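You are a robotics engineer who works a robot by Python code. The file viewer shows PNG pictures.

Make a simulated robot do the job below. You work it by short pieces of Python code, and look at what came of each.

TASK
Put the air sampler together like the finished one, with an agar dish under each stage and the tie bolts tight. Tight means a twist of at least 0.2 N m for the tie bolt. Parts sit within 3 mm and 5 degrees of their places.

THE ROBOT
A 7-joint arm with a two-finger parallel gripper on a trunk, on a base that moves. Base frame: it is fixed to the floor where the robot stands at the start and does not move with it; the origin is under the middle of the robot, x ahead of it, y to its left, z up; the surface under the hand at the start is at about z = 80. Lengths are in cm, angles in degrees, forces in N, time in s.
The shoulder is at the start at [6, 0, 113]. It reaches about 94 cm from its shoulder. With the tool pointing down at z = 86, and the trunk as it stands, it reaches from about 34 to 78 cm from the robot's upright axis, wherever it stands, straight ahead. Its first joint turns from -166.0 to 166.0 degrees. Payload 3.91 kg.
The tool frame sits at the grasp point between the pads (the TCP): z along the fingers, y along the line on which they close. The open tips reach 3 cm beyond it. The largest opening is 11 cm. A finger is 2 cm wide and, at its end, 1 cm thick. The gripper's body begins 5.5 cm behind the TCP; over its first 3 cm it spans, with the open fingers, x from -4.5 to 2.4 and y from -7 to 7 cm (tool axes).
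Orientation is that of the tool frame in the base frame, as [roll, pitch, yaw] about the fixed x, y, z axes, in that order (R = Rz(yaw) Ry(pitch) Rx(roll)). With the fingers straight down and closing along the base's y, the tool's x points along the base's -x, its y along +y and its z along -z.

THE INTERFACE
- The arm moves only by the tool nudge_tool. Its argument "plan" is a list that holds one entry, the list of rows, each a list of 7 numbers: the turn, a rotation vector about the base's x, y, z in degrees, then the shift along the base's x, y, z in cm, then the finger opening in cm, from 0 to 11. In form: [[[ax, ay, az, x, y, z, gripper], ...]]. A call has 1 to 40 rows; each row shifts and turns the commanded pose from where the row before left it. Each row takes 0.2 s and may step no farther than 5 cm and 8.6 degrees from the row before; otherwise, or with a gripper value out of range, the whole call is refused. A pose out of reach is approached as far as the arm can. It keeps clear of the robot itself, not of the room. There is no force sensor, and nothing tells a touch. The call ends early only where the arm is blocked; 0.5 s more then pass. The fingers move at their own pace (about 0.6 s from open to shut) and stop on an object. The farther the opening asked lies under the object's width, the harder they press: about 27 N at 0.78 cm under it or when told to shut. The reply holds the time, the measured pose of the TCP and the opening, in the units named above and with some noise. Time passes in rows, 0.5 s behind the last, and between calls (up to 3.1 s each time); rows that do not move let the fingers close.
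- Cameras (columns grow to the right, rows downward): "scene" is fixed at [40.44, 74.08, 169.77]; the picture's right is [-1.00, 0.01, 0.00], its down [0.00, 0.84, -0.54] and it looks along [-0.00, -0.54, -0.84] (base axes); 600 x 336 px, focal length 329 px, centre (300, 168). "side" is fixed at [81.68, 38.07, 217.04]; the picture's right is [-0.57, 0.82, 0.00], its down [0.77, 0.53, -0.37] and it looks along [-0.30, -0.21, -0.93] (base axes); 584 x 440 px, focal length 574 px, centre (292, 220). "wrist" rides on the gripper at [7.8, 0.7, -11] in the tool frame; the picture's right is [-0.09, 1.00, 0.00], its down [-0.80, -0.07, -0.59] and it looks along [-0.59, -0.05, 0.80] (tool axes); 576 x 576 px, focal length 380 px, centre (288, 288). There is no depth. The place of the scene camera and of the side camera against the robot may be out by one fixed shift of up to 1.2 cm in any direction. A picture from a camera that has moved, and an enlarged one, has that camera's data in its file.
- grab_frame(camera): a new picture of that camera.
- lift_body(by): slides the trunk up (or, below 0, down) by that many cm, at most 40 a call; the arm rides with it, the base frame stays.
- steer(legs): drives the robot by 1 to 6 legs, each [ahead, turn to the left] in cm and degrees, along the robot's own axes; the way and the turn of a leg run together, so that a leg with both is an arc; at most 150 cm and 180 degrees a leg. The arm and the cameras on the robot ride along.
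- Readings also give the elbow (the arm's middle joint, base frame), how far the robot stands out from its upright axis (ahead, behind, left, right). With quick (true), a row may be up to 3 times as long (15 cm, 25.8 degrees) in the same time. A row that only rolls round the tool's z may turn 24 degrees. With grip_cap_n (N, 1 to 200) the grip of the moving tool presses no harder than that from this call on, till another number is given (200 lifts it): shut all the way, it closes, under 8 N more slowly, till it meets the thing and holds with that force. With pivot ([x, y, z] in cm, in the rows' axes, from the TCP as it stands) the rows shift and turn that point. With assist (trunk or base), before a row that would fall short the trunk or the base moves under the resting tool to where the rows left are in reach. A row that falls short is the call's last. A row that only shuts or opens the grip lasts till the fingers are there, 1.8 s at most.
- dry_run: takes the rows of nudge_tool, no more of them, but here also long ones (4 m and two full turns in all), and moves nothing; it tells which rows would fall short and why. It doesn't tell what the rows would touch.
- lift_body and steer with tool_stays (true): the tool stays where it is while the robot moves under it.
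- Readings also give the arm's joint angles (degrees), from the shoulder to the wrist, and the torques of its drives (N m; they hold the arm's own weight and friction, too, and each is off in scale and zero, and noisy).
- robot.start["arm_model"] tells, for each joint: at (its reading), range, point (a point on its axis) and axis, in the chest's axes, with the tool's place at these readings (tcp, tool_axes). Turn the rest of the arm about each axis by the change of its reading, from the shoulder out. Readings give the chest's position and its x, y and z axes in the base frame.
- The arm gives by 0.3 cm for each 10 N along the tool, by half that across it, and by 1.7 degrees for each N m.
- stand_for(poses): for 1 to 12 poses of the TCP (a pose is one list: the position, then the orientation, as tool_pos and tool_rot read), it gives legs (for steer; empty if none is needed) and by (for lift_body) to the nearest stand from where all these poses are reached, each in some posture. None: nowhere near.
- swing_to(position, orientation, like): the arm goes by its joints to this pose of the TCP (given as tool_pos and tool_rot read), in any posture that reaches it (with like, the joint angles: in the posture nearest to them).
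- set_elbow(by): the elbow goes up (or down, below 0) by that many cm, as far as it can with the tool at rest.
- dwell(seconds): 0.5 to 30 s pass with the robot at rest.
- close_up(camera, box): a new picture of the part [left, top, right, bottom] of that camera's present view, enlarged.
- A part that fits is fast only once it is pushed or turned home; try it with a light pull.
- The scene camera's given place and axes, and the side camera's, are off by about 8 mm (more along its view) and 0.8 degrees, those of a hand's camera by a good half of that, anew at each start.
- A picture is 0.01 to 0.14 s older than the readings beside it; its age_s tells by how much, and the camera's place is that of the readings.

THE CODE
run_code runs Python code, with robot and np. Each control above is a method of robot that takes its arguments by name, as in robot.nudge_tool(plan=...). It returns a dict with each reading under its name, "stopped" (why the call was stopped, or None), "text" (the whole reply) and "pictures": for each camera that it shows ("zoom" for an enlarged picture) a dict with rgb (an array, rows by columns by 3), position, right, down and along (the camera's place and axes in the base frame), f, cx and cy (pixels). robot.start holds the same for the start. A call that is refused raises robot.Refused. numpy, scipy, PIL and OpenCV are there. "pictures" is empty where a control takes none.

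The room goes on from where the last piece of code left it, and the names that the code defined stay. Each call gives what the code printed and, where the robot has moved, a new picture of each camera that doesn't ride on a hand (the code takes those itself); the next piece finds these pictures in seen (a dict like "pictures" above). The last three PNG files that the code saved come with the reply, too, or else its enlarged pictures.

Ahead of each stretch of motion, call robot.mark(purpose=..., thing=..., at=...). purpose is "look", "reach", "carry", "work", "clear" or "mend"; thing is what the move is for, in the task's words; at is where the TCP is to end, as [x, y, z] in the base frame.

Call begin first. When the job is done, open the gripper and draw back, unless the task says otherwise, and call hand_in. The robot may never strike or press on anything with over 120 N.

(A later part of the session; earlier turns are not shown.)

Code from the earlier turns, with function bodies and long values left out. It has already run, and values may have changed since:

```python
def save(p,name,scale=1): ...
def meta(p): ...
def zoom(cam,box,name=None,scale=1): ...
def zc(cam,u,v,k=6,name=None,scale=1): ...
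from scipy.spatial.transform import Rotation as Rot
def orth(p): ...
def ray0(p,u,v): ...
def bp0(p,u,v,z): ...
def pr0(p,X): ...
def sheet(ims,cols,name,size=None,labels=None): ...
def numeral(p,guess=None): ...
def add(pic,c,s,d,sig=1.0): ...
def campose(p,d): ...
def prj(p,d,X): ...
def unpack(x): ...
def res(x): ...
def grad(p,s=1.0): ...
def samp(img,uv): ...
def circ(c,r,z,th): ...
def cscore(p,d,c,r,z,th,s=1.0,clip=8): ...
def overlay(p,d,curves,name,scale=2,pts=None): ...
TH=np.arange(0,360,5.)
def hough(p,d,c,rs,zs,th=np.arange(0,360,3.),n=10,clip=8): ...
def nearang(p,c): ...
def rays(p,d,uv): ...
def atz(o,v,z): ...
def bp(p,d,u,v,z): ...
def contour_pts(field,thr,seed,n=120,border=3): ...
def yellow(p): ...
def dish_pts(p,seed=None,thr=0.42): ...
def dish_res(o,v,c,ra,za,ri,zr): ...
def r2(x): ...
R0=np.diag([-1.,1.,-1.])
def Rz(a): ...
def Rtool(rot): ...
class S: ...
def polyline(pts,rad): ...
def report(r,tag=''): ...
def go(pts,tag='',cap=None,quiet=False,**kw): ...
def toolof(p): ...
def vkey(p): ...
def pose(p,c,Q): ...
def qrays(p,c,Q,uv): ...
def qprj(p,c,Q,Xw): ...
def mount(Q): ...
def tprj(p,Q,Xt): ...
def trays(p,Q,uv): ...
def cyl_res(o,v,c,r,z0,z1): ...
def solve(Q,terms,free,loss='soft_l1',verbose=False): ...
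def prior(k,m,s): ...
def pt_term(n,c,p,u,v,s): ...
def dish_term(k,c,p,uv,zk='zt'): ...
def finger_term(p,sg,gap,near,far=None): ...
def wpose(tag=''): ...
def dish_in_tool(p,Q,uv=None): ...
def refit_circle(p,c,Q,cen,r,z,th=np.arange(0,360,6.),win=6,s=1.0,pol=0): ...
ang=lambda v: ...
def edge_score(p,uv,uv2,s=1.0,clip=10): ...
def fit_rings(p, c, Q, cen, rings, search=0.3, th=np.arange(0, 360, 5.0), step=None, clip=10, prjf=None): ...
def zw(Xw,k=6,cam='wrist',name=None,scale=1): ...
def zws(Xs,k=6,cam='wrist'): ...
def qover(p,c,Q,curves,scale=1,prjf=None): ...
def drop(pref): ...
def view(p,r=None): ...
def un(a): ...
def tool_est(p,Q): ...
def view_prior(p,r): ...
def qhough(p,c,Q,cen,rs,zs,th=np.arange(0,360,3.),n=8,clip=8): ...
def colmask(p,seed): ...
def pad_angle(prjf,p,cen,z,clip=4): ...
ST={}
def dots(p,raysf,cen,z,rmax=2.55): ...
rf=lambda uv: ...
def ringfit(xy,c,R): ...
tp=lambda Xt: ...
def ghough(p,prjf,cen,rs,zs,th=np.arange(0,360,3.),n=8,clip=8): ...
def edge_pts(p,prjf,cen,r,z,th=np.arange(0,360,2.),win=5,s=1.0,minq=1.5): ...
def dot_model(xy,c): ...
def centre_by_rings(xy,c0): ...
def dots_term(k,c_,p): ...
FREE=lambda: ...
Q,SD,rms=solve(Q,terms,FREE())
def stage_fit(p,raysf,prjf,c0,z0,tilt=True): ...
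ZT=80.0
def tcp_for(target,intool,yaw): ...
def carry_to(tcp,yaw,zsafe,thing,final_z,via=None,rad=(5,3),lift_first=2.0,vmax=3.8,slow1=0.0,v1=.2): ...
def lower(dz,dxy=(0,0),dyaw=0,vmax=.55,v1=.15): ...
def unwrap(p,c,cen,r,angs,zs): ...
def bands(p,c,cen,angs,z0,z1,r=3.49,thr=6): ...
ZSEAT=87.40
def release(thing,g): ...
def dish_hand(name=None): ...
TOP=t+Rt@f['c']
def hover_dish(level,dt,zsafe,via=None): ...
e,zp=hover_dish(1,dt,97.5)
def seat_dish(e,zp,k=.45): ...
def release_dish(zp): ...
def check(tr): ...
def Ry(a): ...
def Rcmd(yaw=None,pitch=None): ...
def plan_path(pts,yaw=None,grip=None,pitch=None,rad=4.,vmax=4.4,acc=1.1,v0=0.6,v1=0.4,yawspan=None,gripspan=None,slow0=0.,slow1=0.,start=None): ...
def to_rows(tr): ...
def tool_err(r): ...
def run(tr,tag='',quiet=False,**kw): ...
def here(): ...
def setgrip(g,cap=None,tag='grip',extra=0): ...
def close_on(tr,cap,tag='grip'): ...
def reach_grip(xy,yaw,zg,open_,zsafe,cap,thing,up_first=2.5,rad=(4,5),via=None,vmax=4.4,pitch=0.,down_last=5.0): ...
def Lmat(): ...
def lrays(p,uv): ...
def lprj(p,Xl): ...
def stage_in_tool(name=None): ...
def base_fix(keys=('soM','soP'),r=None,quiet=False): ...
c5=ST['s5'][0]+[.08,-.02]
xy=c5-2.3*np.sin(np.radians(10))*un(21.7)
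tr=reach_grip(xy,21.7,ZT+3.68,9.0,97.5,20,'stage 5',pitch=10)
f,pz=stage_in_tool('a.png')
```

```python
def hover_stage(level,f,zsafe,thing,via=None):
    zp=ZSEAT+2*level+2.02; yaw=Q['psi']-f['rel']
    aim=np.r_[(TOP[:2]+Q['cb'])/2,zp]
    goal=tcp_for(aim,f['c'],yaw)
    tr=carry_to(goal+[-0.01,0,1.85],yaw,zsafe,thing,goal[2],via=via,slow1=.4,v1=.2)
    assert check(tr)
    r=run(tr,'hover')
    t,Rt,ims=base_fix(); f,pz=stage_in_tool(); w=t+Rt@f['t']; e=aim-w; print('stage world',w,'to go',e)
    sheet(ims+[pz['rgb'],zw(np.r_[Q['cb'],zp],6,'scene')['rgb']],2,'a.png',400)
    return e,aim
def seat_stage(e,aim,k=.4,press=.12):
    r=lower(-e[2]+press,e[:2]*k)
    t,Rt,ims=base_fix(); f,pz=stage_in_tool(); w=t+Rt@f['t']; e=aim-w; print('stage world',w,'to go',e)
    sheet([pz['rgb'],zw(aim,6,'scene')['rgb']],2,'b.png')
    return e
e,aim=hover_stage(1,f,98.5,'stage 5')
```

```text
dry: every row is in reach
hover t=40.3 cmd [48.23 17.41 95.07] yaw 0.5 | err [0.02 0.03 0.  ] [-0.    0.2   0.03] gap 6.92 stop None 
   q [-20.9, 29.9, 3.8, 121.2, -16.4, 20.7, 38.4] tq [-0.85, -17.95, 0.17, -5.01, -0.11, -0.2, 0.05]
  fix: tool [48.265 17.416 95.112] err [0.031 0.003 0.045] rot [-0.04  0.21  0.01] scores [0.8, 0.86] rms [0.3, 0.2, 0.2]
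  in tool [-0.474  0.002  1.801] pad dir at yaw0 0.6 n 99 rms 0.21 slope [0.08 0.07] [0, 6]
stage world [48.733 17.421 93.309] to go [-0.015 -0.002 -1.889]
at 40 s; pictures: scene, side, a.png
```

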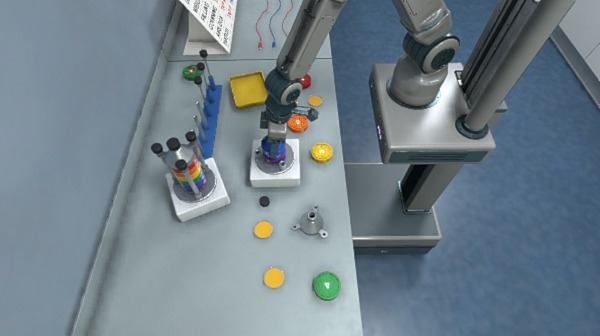

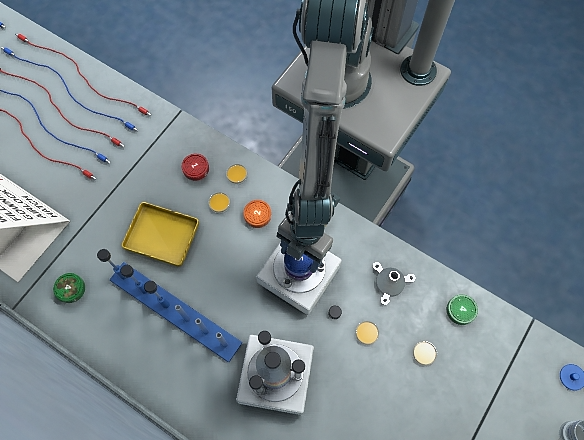

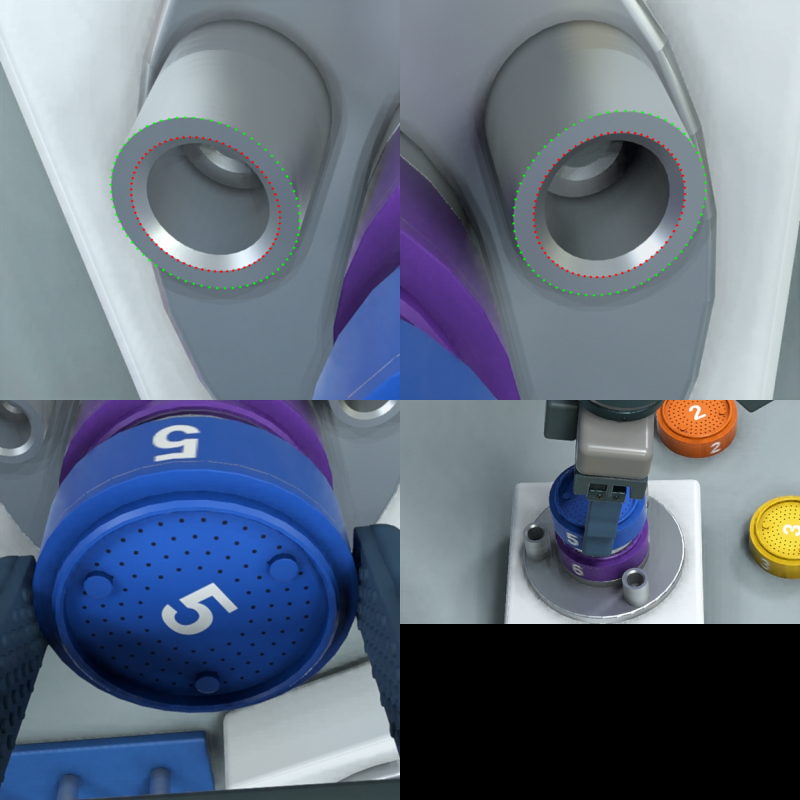

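```python
def release_stage(thing,aim):
    global TOP
    r=release(thing,8.2)
    t,Rt,ims=base_fix(); f,pz=stage_in_tool(); TOP=t+Rt@f['t']; print('stage world',TOP,'off',TOP-np.r_[Q['cb'],aim[2]])
    assert abs(TOP[2]-aim[2])<.1
e=seat_stage(e,aim)
assert abs(e[2])<.08 and np.linalg.norm(e[:2])<.1
release_stage('stage 5',aim)
tr=reach_grip(Q['dE'],0,ZT+3.42,7.6,98,10,'agar dish'); assert check(tr)
r=close_on(tr,10); dt,pz=dish_hand('a.png')
```

```text
t=41.5 cmd [48.23 17.41 93.06] yaw 0.5 | err [ 0.05 -0.02  0.2 ] [-0.    0.2   0.03] gap 6.93 stop None 
   q [-21.8, 32.4, 2.6, 121.2, -17.0, 18.1, 39.1] tq [0.15, -16.32, 0.44, -4.92, -0.08, -0.26, -0.03]
  fix: tool [48.312 17.335 93.224] err [ 0.084 -0.077  0.165] rot [0.05 0.19 0.06] scores [0.78, 0.89] rms [0.2, 0.0, 0.0]
  in tool [-0.461  0.003  1.786] pad dir at yaw0 0.5 n 98 rms 0.26 slope [0.29 0.05] [0, 6]
stage world [48.768 17.344 91.436] to go [-0.05   0.075 -0.016]
release t=42.1 cmd [48.23 17.41 93.06] yaw 0.5 | err [ 0.11 -0.04  0.18] [-0.    0.2   0.03] gap 8.25 stop None 
   q [-21.9, 32.6, 2.5, 121.2, -17.1, 17.9, 39.2] tq [-0.74, -17.66, 0.13, -4.72, -0.07, -0.12, 0.03]
  fix: tool [48.344 17.35  93.091] err [ 0.116 -0.063  0.033] rot [0.02 0.24 0.04] scores [0.76, 0.88] rms [0.5, 0.1, 0.1]
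  in tool [-0.448 -0.009  1.658] pad dir at yaw0 0.5 n 99 rms 0.25 slope [0.27 0.04] [0, 6]
stage world [48.785 17.345 91.432] off [ 0.07  -0.072  0.012]
dry: every row is in reach
grip t=47.3 cmd [51.59 38.8  83.42] yaw 0.0 | err [-0.14  0.05  0.06] [ 0.1 -0.1  0.1] gap 5.45 stop None 
   q [-35.2, 60.0, 8.5, 81.4, -11.5, 39.3, 48.4] tq [-0.13, -24.7, 0.98, -5.72, -0.08, -0.01, 0.0]
  dish in tool [-0.116 -0.002  3.599] res 0.0034
at 47 s; pictures: scene, side, b.png, a.png
```

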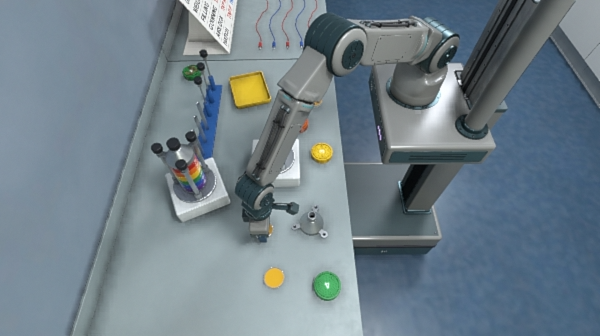

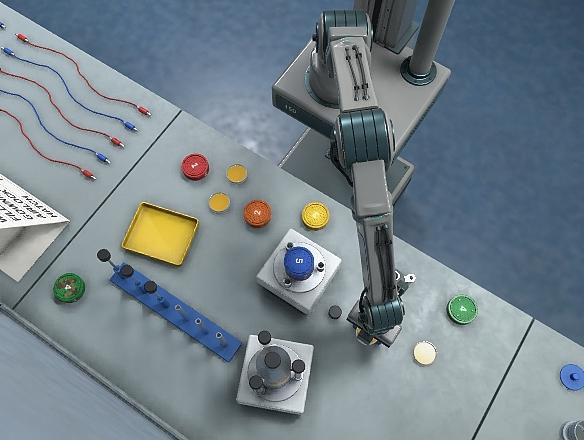

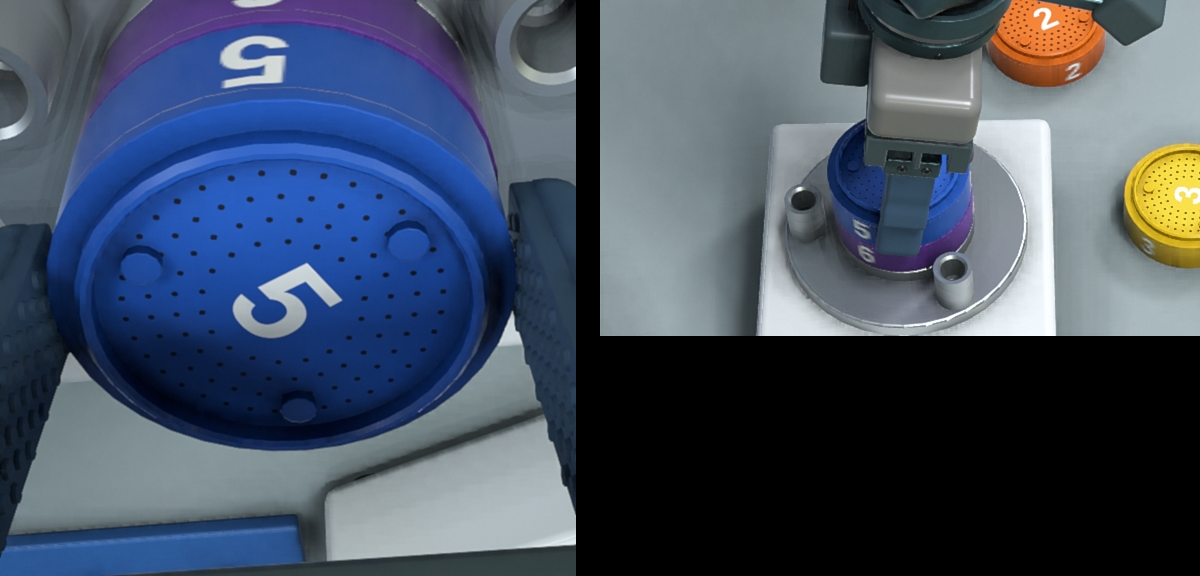

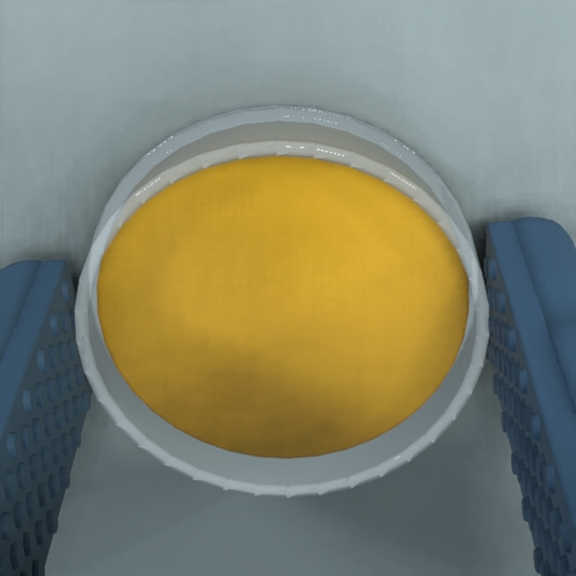

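```python
e,zp=hover_dish(2,dt,99.5)
```

```text
hover t=51.1 cmd [48.65 17.35 95.9 ] yaw 0.0 | err [-0.09  0.02  0.07] [0.  0.1 0. ] gap 5.45 stop None 
   q [-13.9, 32.1, 10.1, 114.1, -9.3, 34.6, 30.1] tq [-0.85, -17.92, 0.78, -5.4, -0.04, -0.05, 0.05]
  fix: tool [48.61  17.355 95.985] err [-0.04   0.008  0.085] rot [-0.    0.12  0.06] scores [0.83, 0.86] rms [0.4, 0.2, 0.2]
  dish in tool [-0.115 -0.003  3.601] res 0.0029
dish world [48.718 17.352 92.383] to go [ 0.068 -0.007 -0.783]
at 51 s; pictures: scene, side, a.png
```

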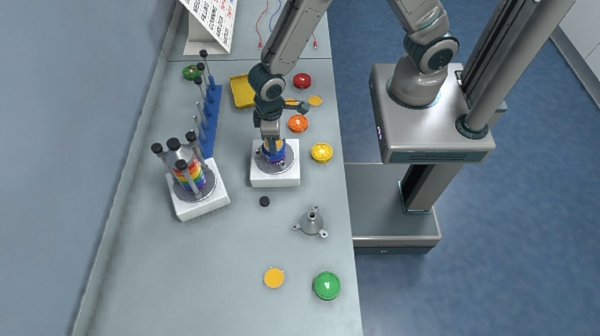

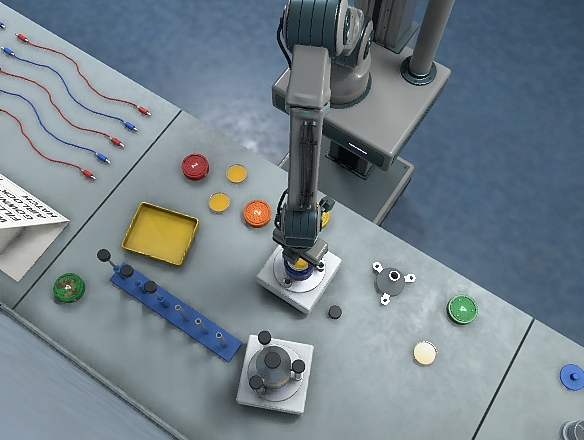

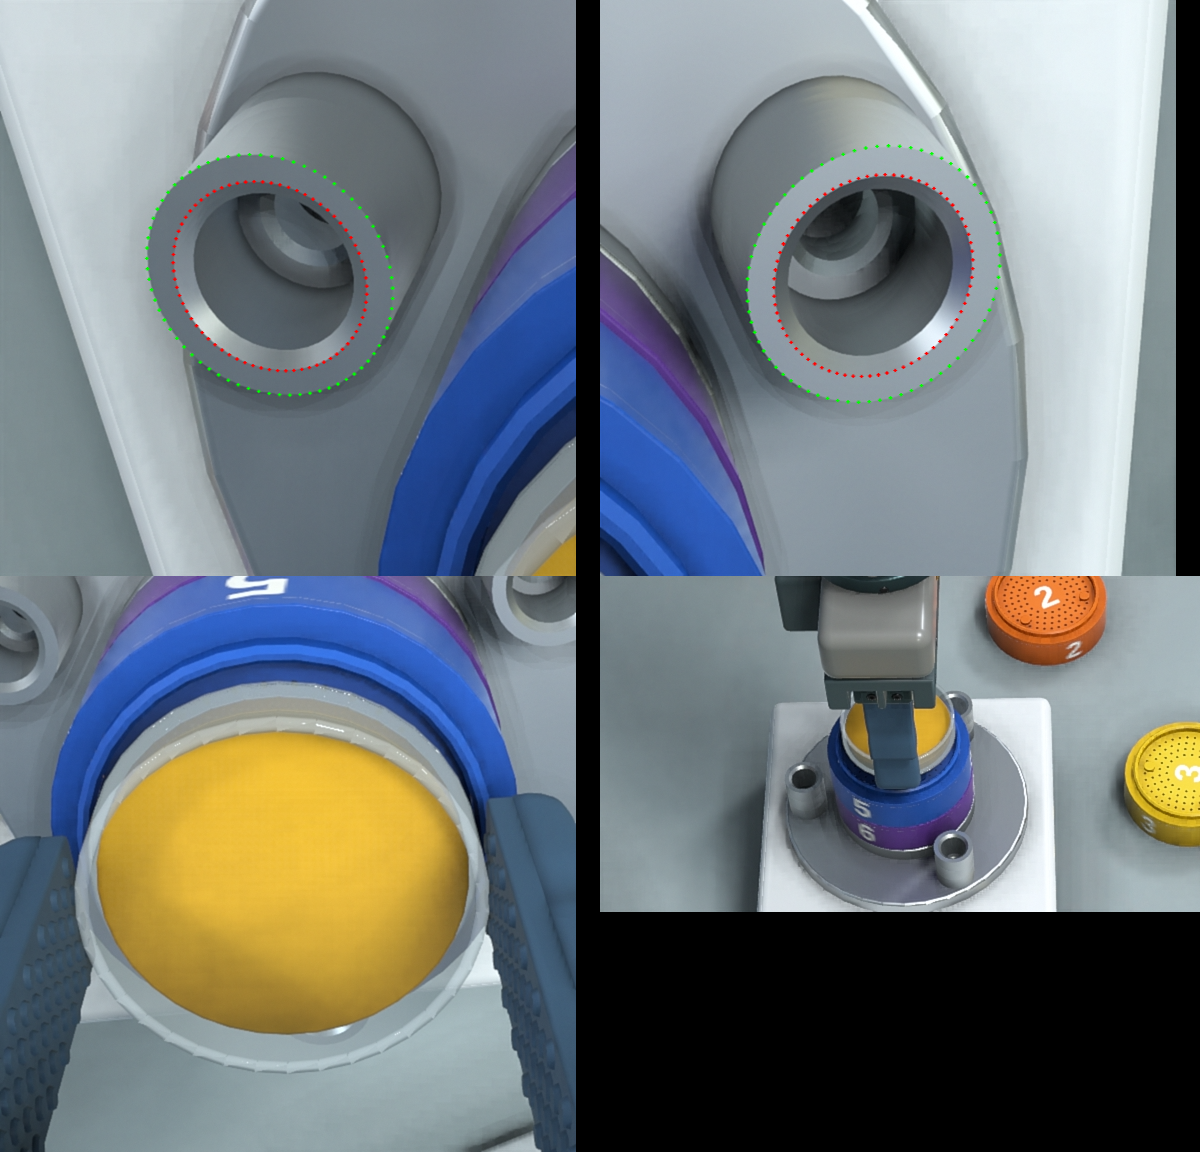

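```python
EF=np.array([0.05,-0.035])
def cur_err():
    p=robot.grab_frame(camera='wrist')['pictures']['wrist']; return tool_est(p,Q)[0]-S.pos
def seat_dish(e,zp):
    d=e[:2]+0.3*(Q['cb']-TOP[:2])+0.75*(cur_err()[:2]-EF)
    r=lower(-e[2]+0.02,d,vmax=.3,v1=.12)
    t,Rt,ims=base_fix(); dt,pz=dish_hand(); w=t+Rt@dt; e=np.r_[TOP[:2],zp]-w; print('dish world',w,'to go',e)
    sheet([pz['rgb'],zc('wrist',281,190,6)['rgb']],2,'b.png')
    return e
def seat_stage(e,aim,press=.12):
    d=e[:2]+0.75*(cur_err()[:2]-EF)
    r=lower(-e[2]+press,d)
    t,Rt,ims=base_fix(); f,pz=stage_in_tool(); w=t+Rt@f['t']; e=aim-w; print('stage world',w,'to go',e)
    sheet([pz['rgb'],zw(aim,6,'scene')['rgb']],2,'b.png')
    return e
e=seat_dish(e,zp)
assert abs(e[2])<.06 and np.linalg.norm(e[:2])<.1
release_dish(zp)
tr=reach_grip(ST['s4'][0]+[.08,0],-9.1,ZT+3.68,9.0,99,20,'stage 4'); assert check(tr)
r=close_on(tr,20); f,pz=stage_in_tool('a.png')
```

```text
t=52.2 cmd [48.63 17.39 95.1 ] yaw 0.0 | err [-0.13  0.01  0.13] [0.  0.1 0. ] gap 5.45 stop None 
   q [-14.1, 33.0, 9.9, 114.1, -9.5, 33.7, 30.3] tq [-0.65, -18.15, 0.85, -5.25, -0.06, -0.05, 0.03]
  fix: tool [48.652 17.388 95.255] err [ 0.023 -0.007  0.159] rot [0.06 0.14 0.07] scores [0.85, 0.85] rms [0.7, 0.2, 0.1]
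  dish in tool [-0.129 -0.005  3.625] res 0.0043
dish world [48.773 17.386 91.63 ] to go [ 0.013 -0.041 -0.03 ]
release t=52.8 cmd [48.63 17.39 95.1 ] yaw 0.0 | err [-0.08 -0.02  0.26] [0.  0.1 0. ] gap 6.65 stop None 
   q [-14.2, 32.9, 9.8, 114.3, -9.5, 33.5, 30.4] tq [-0.55, -18.4, 0.87, -5.19, -0.02, 0.03, 0.01]
  fix: tool [48.542 17.397 95.244] err [-0.087  0.003  0.148] rot [0.02 0.08 0.05] scores [0.85, 0.85] rms [0.6, 0.2, 0.2]
  dish in tool [-0.19  -0.015  3.646] res 0.0028
dish world [48.727 17.383 91.597] off [-0.059  0.038 -0.003]
dry: every row is in reach
grip t=57.5 cmd [34.23 54.56 83.68] yaw -9.1 | err [-0.06  0.07  0.09] [ 0.05  0.3  -0.2 ] gap 6.93 stop None 
   q [-58.2, 61.9, 7.4, 76.5, -9.4, 42.3, 77.9] tq [-0.79, -25.27, 1.28, -6.05, 0.03, -0.08, 0.01]
  in tool [0.031 0.002 1.675] pad dir at yaw0 1.0 n 99 rms 0.21 slope [0.33 0.01] [0, 6]
at 58 s; pictures: scene, side, b.png, a.png
```

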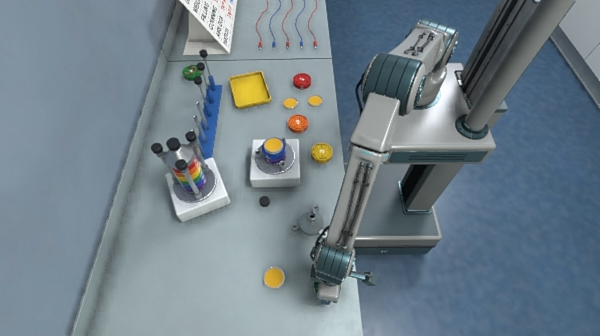

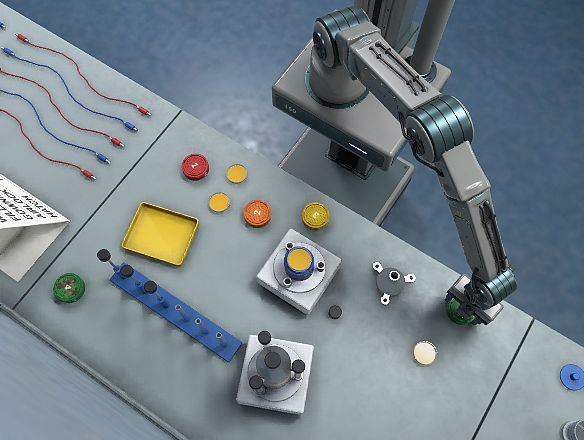

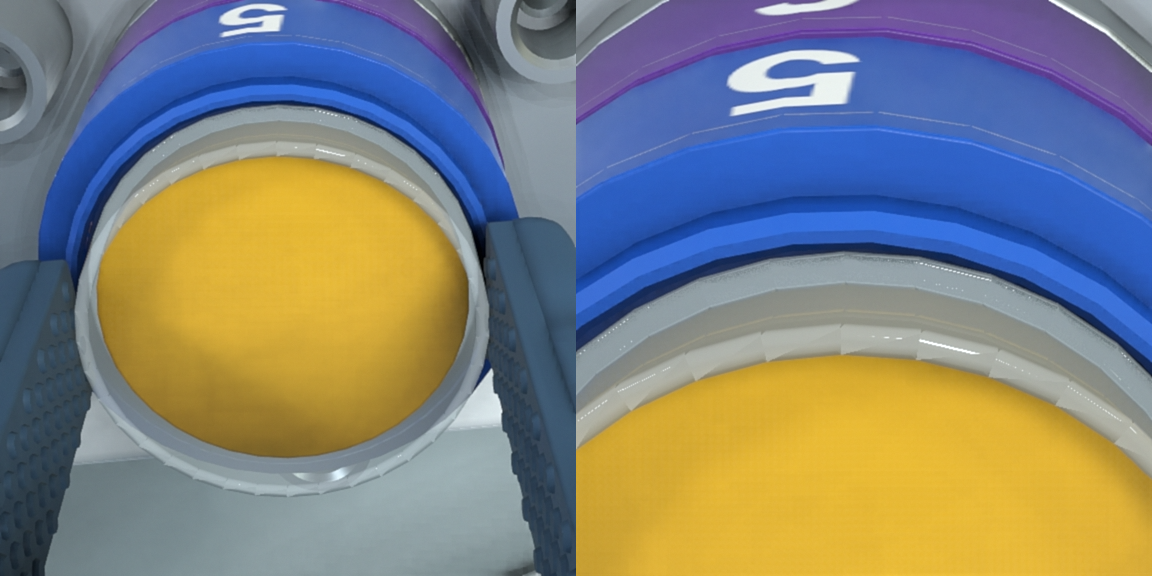

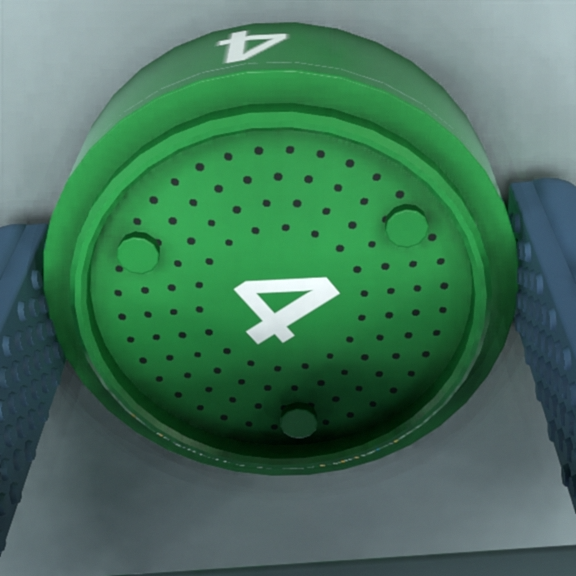

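```python
e,aim=hover_stage(2,f,100.5,'stage 4')
assert np.linalg.norm(e[:2])<.25
e=seat_stage(e,aim)
```

```text
dry: every row is in reach
hover t=62.4 cmd [48.77 17.38 96.95] yaw -0.0 | err [-0.09  0.08  0.11] [-0.1  -0.1   0.01] gap 6.93 stop None 
   q [-15.0, 30.7, 8.9, 113.8, -7.8, 36.0, 29.1] tq [-0.91, -17.86, 0.68, -6.06, -0.06, -0.08, 0.06]
  fix: tool [48.632 17.411 97.142] err [-0.14   0.032  0.197] rot [-0.06 -0.06 -0.1 ] scores [0.87, 0.85] rms [0.7, 0.4, 0.3]
  in tool [0.031 0.003 1.676] pad dir at yaw0 1.0 n 98 rms 0.20 slope [0.32 0.01] [0, 6]
stage world [48.603 17.412 95.466] to go [ 0.147 -0.031 -2.046]
 t=63.7 cmd [48.78 17.4  94.78] yaw -0.0 | err [-0.1   0.06  0.31] [-0.1  -0.2   0.01] gap 6.93 stop None 
   q [-15.5, 33.1, 8.2, 114.1, -8.4, 33.3, 29.6] tq [-1.13, -15.98, 0.64, -3.04, 0.03, 0.22, 0.07]
  fix: tool [48.701 17.398 95.106] err [-0.076 -0.     0.327] rot [-0.11 -0.12 -0.11] scores [0.84, 0.83] rms [0.5, 0.3, 0.3]
  in tool [ 0.014 -0.001  1.689] pad dir at yaw0 0.9 n 98 rms 0.14 slope [ 0.   -0.08] [0, 6]
stage world [48.691 17.394 93.417] to go [ 0.059 -0.013  0.003]
at 64 s; pictures: scene, side, a.png, b.png
```

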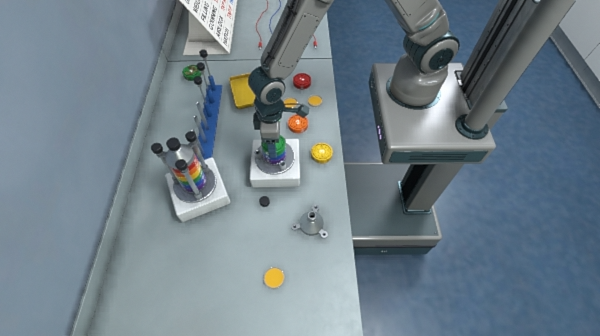

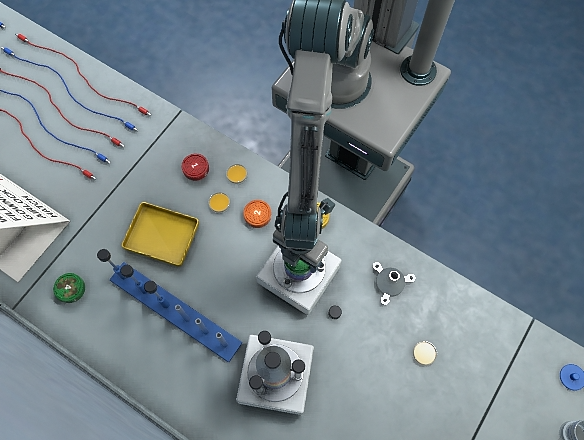

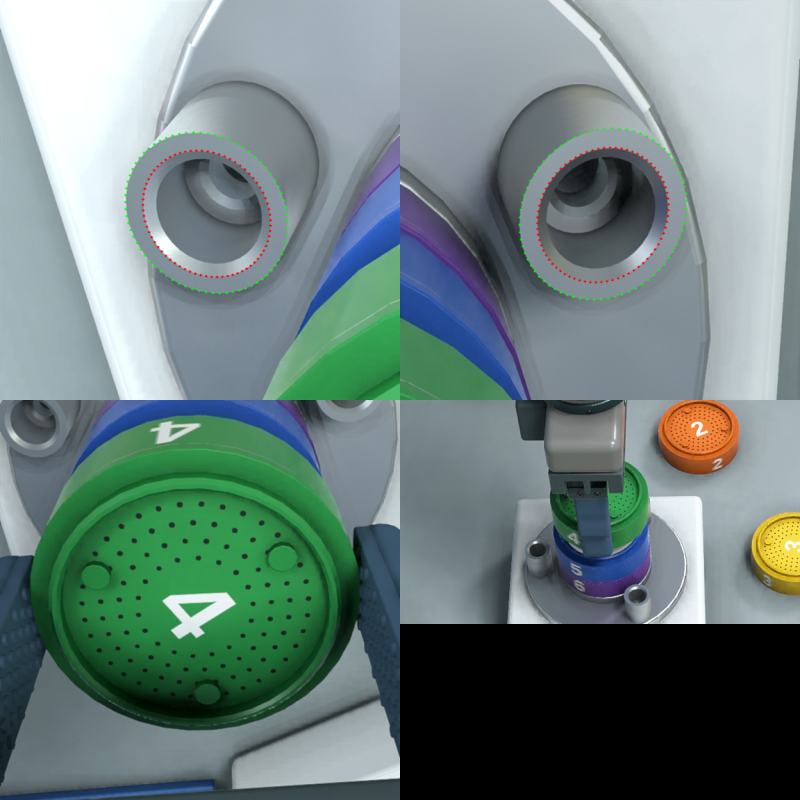

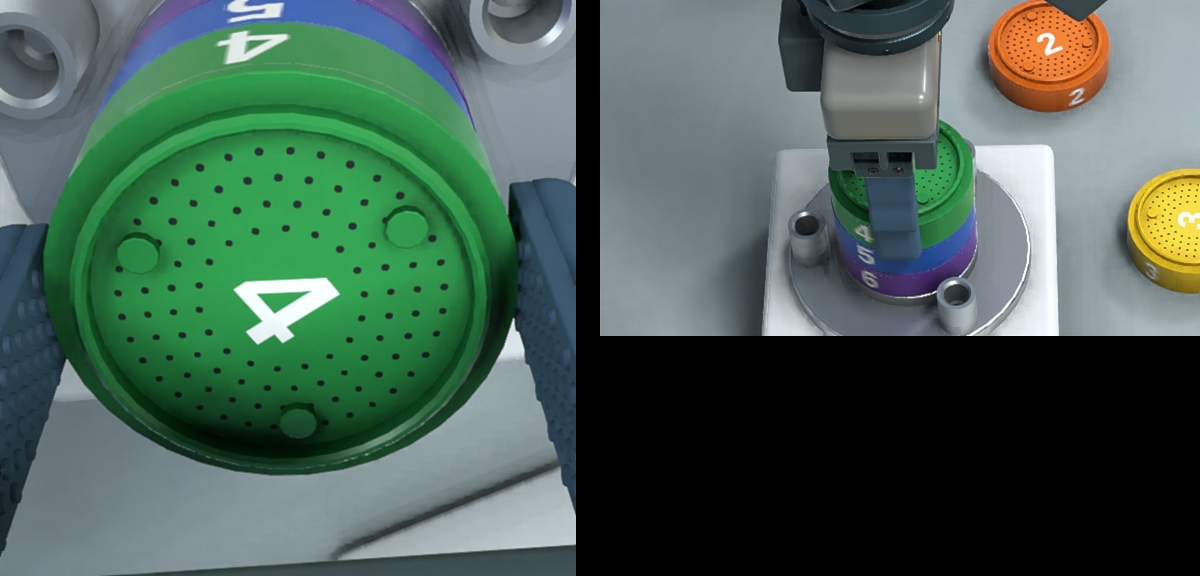

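```python
release_stage('stage 4',aim)
tr=reach_grip(Q['dF'],0,ZT+3.42,7.6,100,10,'agar dish'); assert check(tr)
r=close_on(tr,10); dt,pz=dish_hand('c.png')
assert abs(dt[0])<.4 and 3.3<dt[2]<3.75 and 5.25<r['finger_gap']<5.55
e,zp=hover_dish(3,dt,101.5)
```

```text
release t=64.3 cmd [48.78 17.4  94.78] yaw -0.0 | err [-0.26  0.05  0.  ] [-0.1  -0.2   0.01] gap 8.23 stop None 
   q [-15.7, 33.3, 8.1, 114.3, -8.5, 32.9, 29.7] tq [-0.44, -18.32, 1.04, -5.11, 0.03, -0.02, 0.03]
  fix: tool [48.604 17.391 94.868] err [-0.173 -0.008  0.088] rot [-0.12 -0.13 -0.09] scores [0.81, 0.85] rms [0.7, 0.2, 0.2]
  in tool [-0.087  0.003  1.458] pad dir at yaw0 0.9 n 86 rms 0.15 slope [-0.03 -0.13] [0, 6]
stage world [48.694 17.39  93.41 ] off [-0.021 -0.027 -0.01 ]
dry: every row is in reach
grip t=69.9 cmd [48.07 52.36 83.42] yaw 0.0 | err [-0.21 -0.04  0.05] [-0.2  0.2 -0.2] gap 5.45 stop None 
   q [-47.3, 70.6, 8.7, 57.1, -10.2, 53.2, 56.6] tq [-0.01, -28.06, 1.06, -6.73, -0.05, -0.04, -0.01]
  dish in tool [-0.121  0.002  3.425] res 0.0041
hover t=74.6 cmd [48.55 17.39 97.73] yaw 0.0 | err [ 0.05 -0.09  0.11] [-0.2  0.1  0.1] gap 5.45 stop None 
   q [-14.9, 29.7, 9.2, 113.8, -7.9, 37.0, 29.2] tq [-0.46, -17.55, 0.65, -5.56, -0.08, -0.07, -0.01]
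  fix: tool [48.538 17.407 97.852] err [-0.016  0.019  0.127] rot [-0.18  0.04 -0.02] scores [0.87, 0.87] rms [0.6, 0.2, 0.2]
  dish in tool [-0.119  0.002  3.426] res 0.0043
dish world [48.655 17.398 94.426] to go [ 0.04  -0.008 -0.826]
at 75 s; pictures: scene, side, c.png, a.png
```

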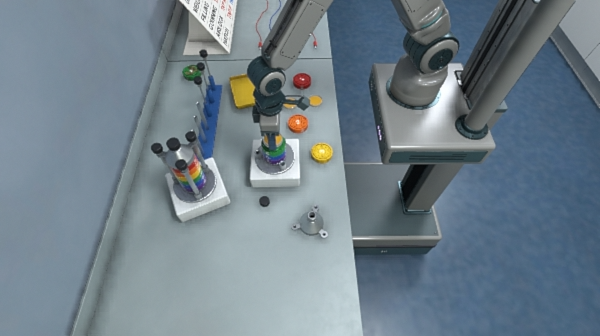

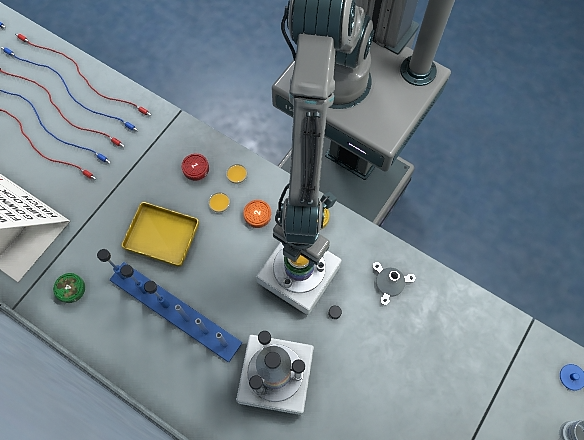

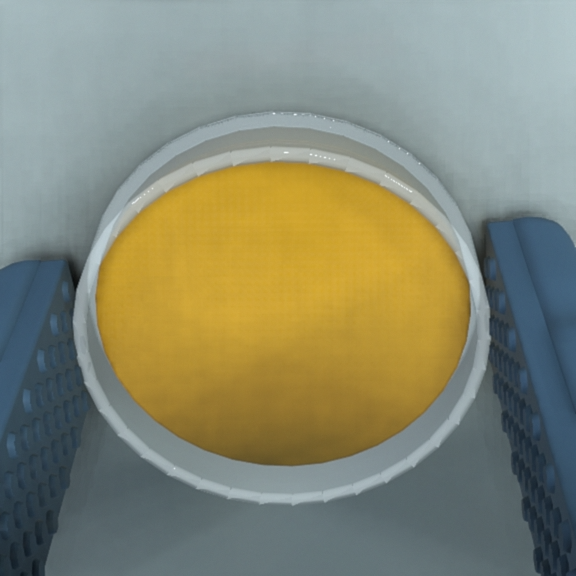

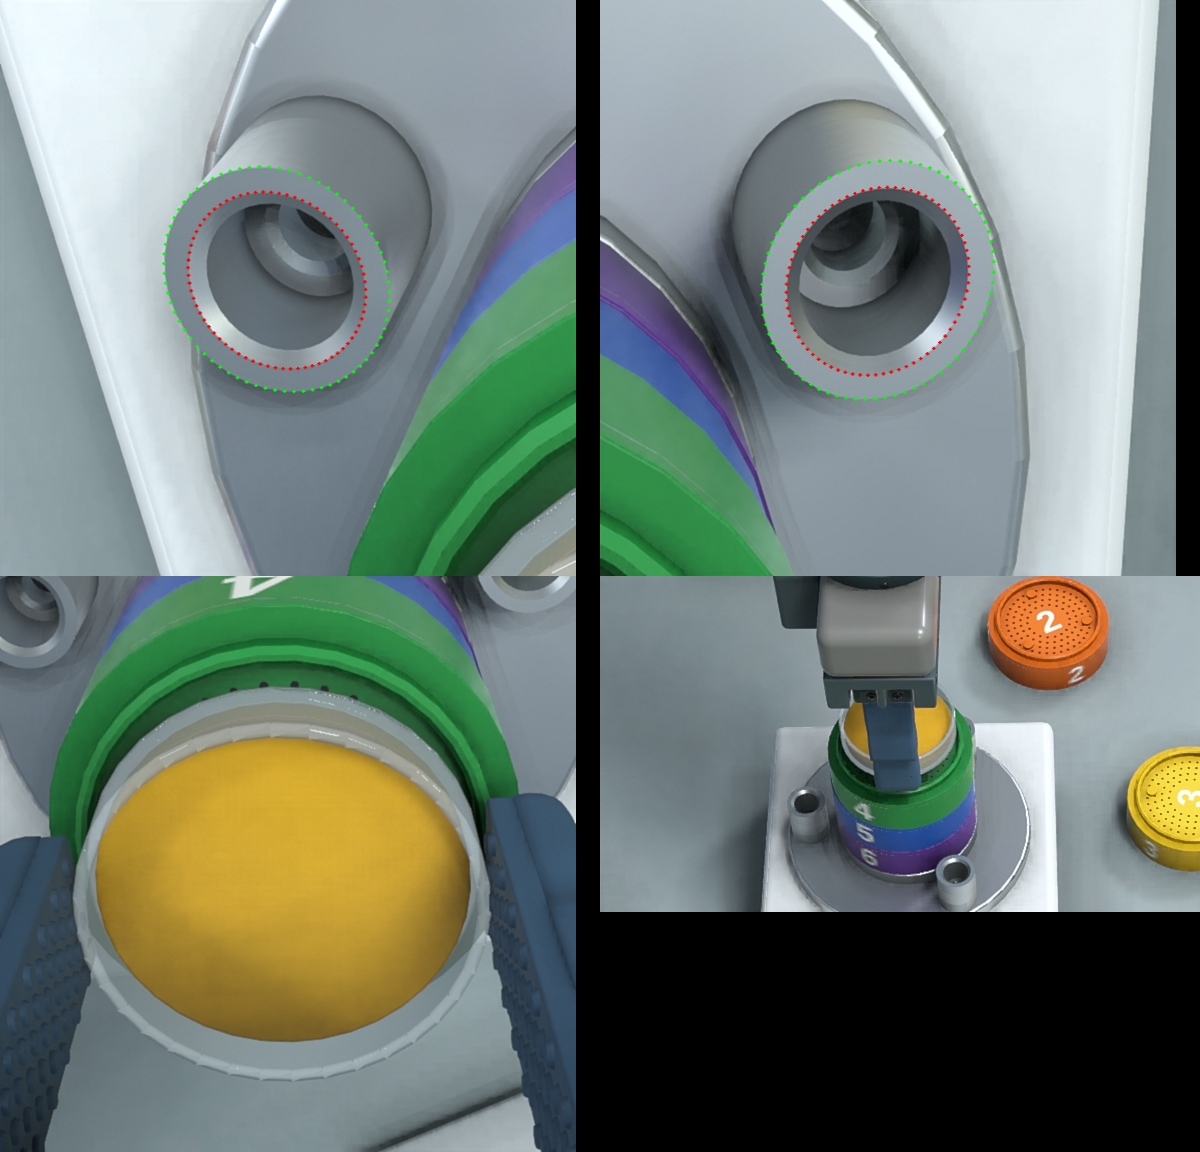

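```python
EF=np.array([0.0,-0.01])
e=seat_dish(e,zp)
assert abs(e[2])<.06 and np.linalg.norm(e[:2])<.1
release_dish(zp)
tr=reach_grip(Q['s3c'],-10.9,ZT+3.68,9.0,101,20,'stage 3'); print(tr.round(1)); assert check(tr)
r=close_on(tr,20); f,pz=stage_in_tool('a.png')
```

```text
t=75.6 cmd [48.59 17.41 96.88] yaw 0.0 | err [-0.05  0.12  0.18] [-0.1 -0.   0.1] gap 5.45 stop None 
   q [-15.2, 30.7, 9.0, 113.9, -8.0, 36.0, 29.4] tq [-0.69, -16.48, 1.53, -5.06, 0.14, -0.13, -0.02]
  fix: tool [48.554 17.504 97.095] err [-0.033  0.094  0.215] rot [-0.07 -0.01  0.01] scores [0.86, 0.85] rms [0.4, 0.3, 0.3]
  dish in tool [-0.129  0.     3.44 ] res 0.0041
dish world [48.684 17.5   93.655] to go [ 0.011 -0.11  -0.055]
Traceback (most recent call last):
  File "code47", line 4, in <module>
    assert abs(e[2])<.06 and np.linalg.norm(e[:2])<.1
           ^^^^^^^^^^^^^^^^^^^^^^^^^^^^^^^^^^^^^^^^^^
AssertionError
at 76 s; pictures: scene, side, b.png
```

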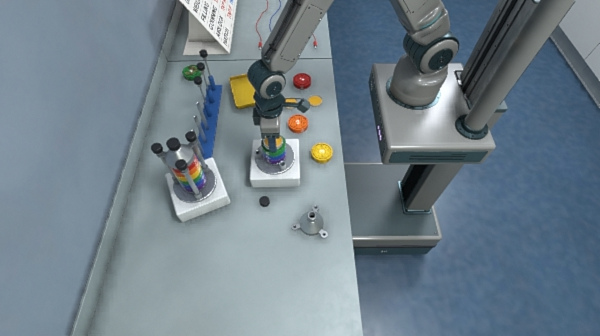

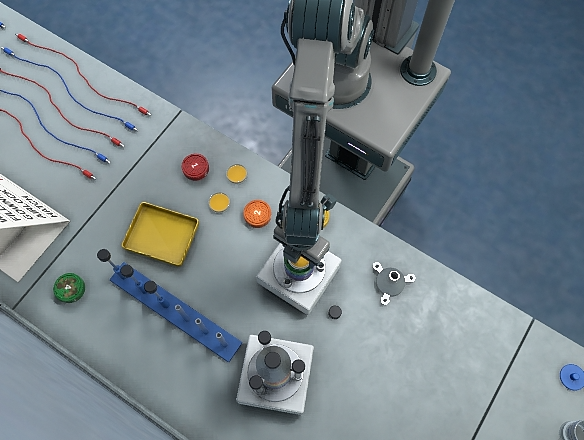

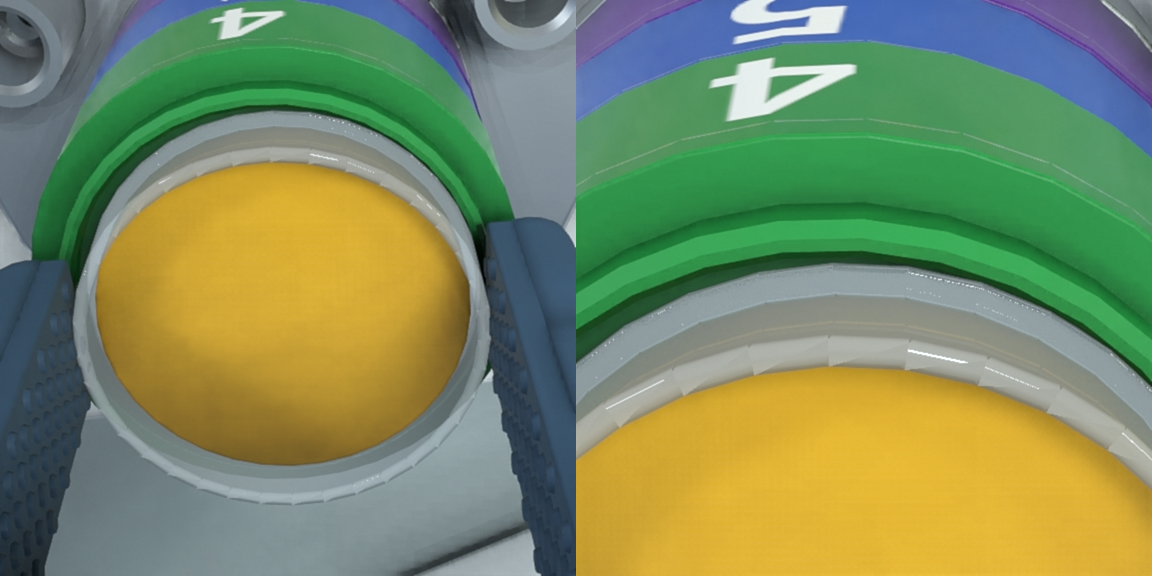

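```python
r=go([S.pos+[0.01,-0.08,0.0]],vmax=.6,acc=.2,v0=.4,v1=.15)
t,Rt,ims=base_fix(); dt,pz=dish_hand(); w=t+Rt@dt; e=np.r_[TOP[:2],zp]-w; print('dish world',w,'to go',e)
assert abs(e[2])<.05 and np.linalg.norm(e[:2])<.1
release_dish(zp)
tr=reach_grip(Q['s3c'],-10.9,ZT+3.68,9.0,101,20,'stage 3'); print(tr.round(1)); assert check(tr)
r=close_on(tr,20); f,pz=stage_in_tool('a.png')
```

```text
t=76.2 cmd [48.6  17.33 96.88] yaw 0.0 | err [-0.15  0.06  0.25] [-0.2  0.1  0.1] gap 5.45 stop None 
   q [-15.1, 30.5, 9.0, 114.1, -8.1, 36.0, 29.4] tq [-0.23, -18.03, 1.17, -5.64, 0.08, 0.06, -0.03]
  fix: tool [48.497 17.406 97.127] err [-0.101  0.076  0.247] rot [-0.24  0.05 -0.03] scores [0.85, 0.87] rms [0.3, 0.2, 0.2]
  dish in tool [-0.129  0.001  3.441] res 0.0041
dish world [48.623 17.393 93.686] to go [ 0.071 -0.003 -0.086]
Traceback (most recent call last):
  File "code48", line 4, in <module>
    assert abs(e[2])<.05 and np.linalg.norm(e[:2])<.1
           ^^^^^^^^^^^^^^^^^^^^^^^^^^^^^^^^^^^^^^^^^^
AssertionError
at 76 s; pictures: scene, side, 289_zoom.png, 290_zoom.png, 291_zoom.png
```

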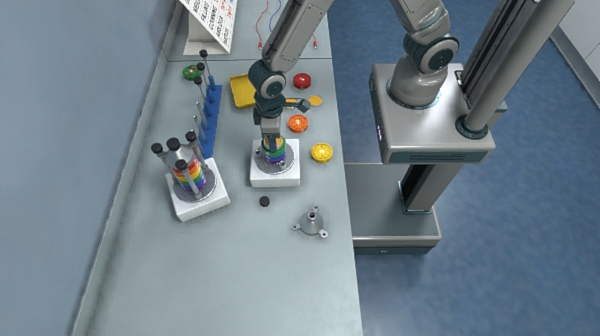

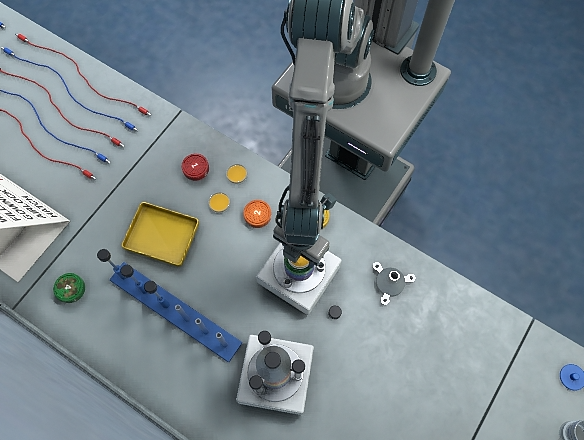

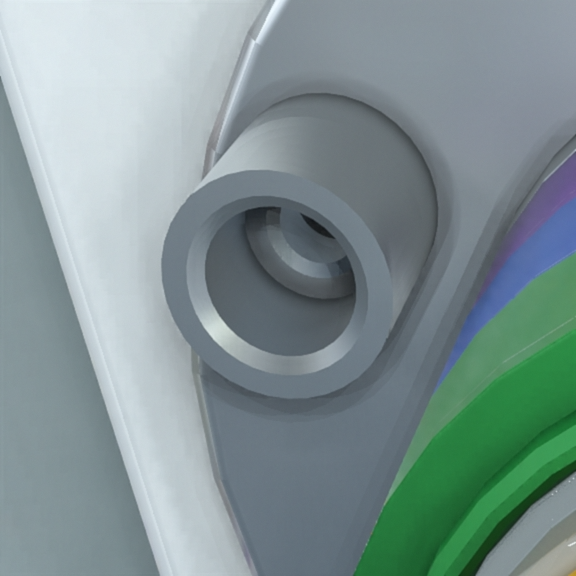

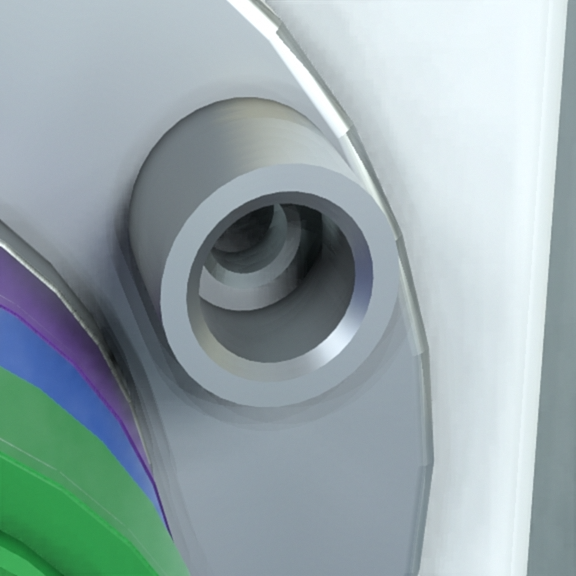

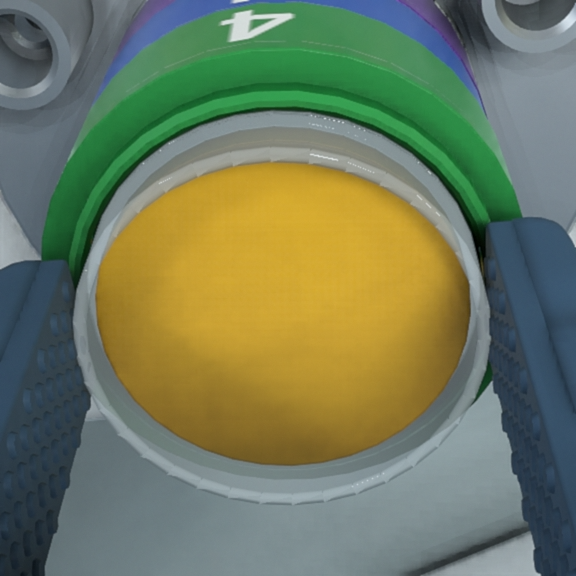

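```python
a=here(); b=a.copy(); b[:3]+=[0.04,0,-0.08]; c_=b.copy(); c_[4]=6.6
r=run(np.array([a,b,b,c_]),'set+release')
robot.mark(purpose='clear',thing='agar dish',at=[float(S.pos[0]),float(S.pos[1]),101.0])
t,Rt,ims=base_fix(); dt,pz=dish_hand('b.png'); w=t+Rt@dt; print('dish world',w,'off',w-np.r_[TOP[:2],zp])
assert abs(w[2]-zp)<.07 and np.linalg.norm(w[:2]-TOP[:2])<.13
tr=reach_grip(Q['s3c'],-10.9,ZT+3.6,9.0,101,20,'stage 3'); print(tr.round(1)); assert check(tr)
r=close_on(tr,20); f,pz=stage_in_tool('a.png')
```

```text
set+release t=77.0 cmd [48.64 17.33 96.8 ] yaw 0.0 | err [-0.16  0.16  0.2 ] [-0.2  0.1  0.1] gap 6.65 stop None 
   q [-15.1, 30.7, 8.9, 114.1, -8.1, 35.9, 29.4] tq [-0.79, -17.7, 0.81, -5.65, -0.05, 0.05, 0.02]
  fix: tool [48.516 17.417 97.012] err [-0.121  0.086  0.212] rot [-0.18  0.03  0.01] scores [0.86, 0.85] rms [0.5, 0.4, 0.4]
  dish in tool [-0.121 -0.066  3.431] res 0.0041
dish world [48.635 17.34  93.581] off [-0.059 -0.05  -0.019]
[[ 48.6  17.3  96.8   0.    6.6   0. ]
 [ 48.5  17.3  97.9   0.    6.6   0. ]
 [ 47.7  17.   99.6  -0.1   6.6   0. ]
 [ 45.3  16.2 100.8  -1.    6.8   0. ]
 [ 41.9  15.1 101.   -2.5   7.1   0. ]
 [ 38.   13.8 101.   -4.5   7.6   0. ]
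 [ 34.9  12.8  98.8  -6.7   8.1   0. ]
 [ 33.9  12.4  94.8  -8.8   8.5   0. ]
 [ 33.9  12.4  91.  -10.3   8.9   0. ]
 [ 33.9  12.4  87.9 -10.9   9.    0. ]
 [ 33.9  12.4  85.7 -10.9   9.    0. ]
 [ 33.9  12.4  84.2 -10.9   9.    0. ]
 [ 33.9  12.4  83.6 -10.9   9.    0. ]]
dry: every row is in reach
grip t=80.9 cmd [33.86 12.42 83.6 ] yaw -10.9 | err [-0.16 -0.2   0.09] [-0.06  0.22  0.  ] gap 6.95 stop None 
   q [-24.1, 40.6, -0.2, 140.8, -8.6, -1.2, 43.3] tq [-0.88, -15.52, -0.31, -1.14, 0.02, 0.08, 0.03]
  in tool [0.045 0.001 1.692] pad dir at yaw0 0.9 n 99 rms 0.19 slope [ 0.25 -0.09] [0, 6]
at 81 s; pictures: scene, side, b.png, a.png
```

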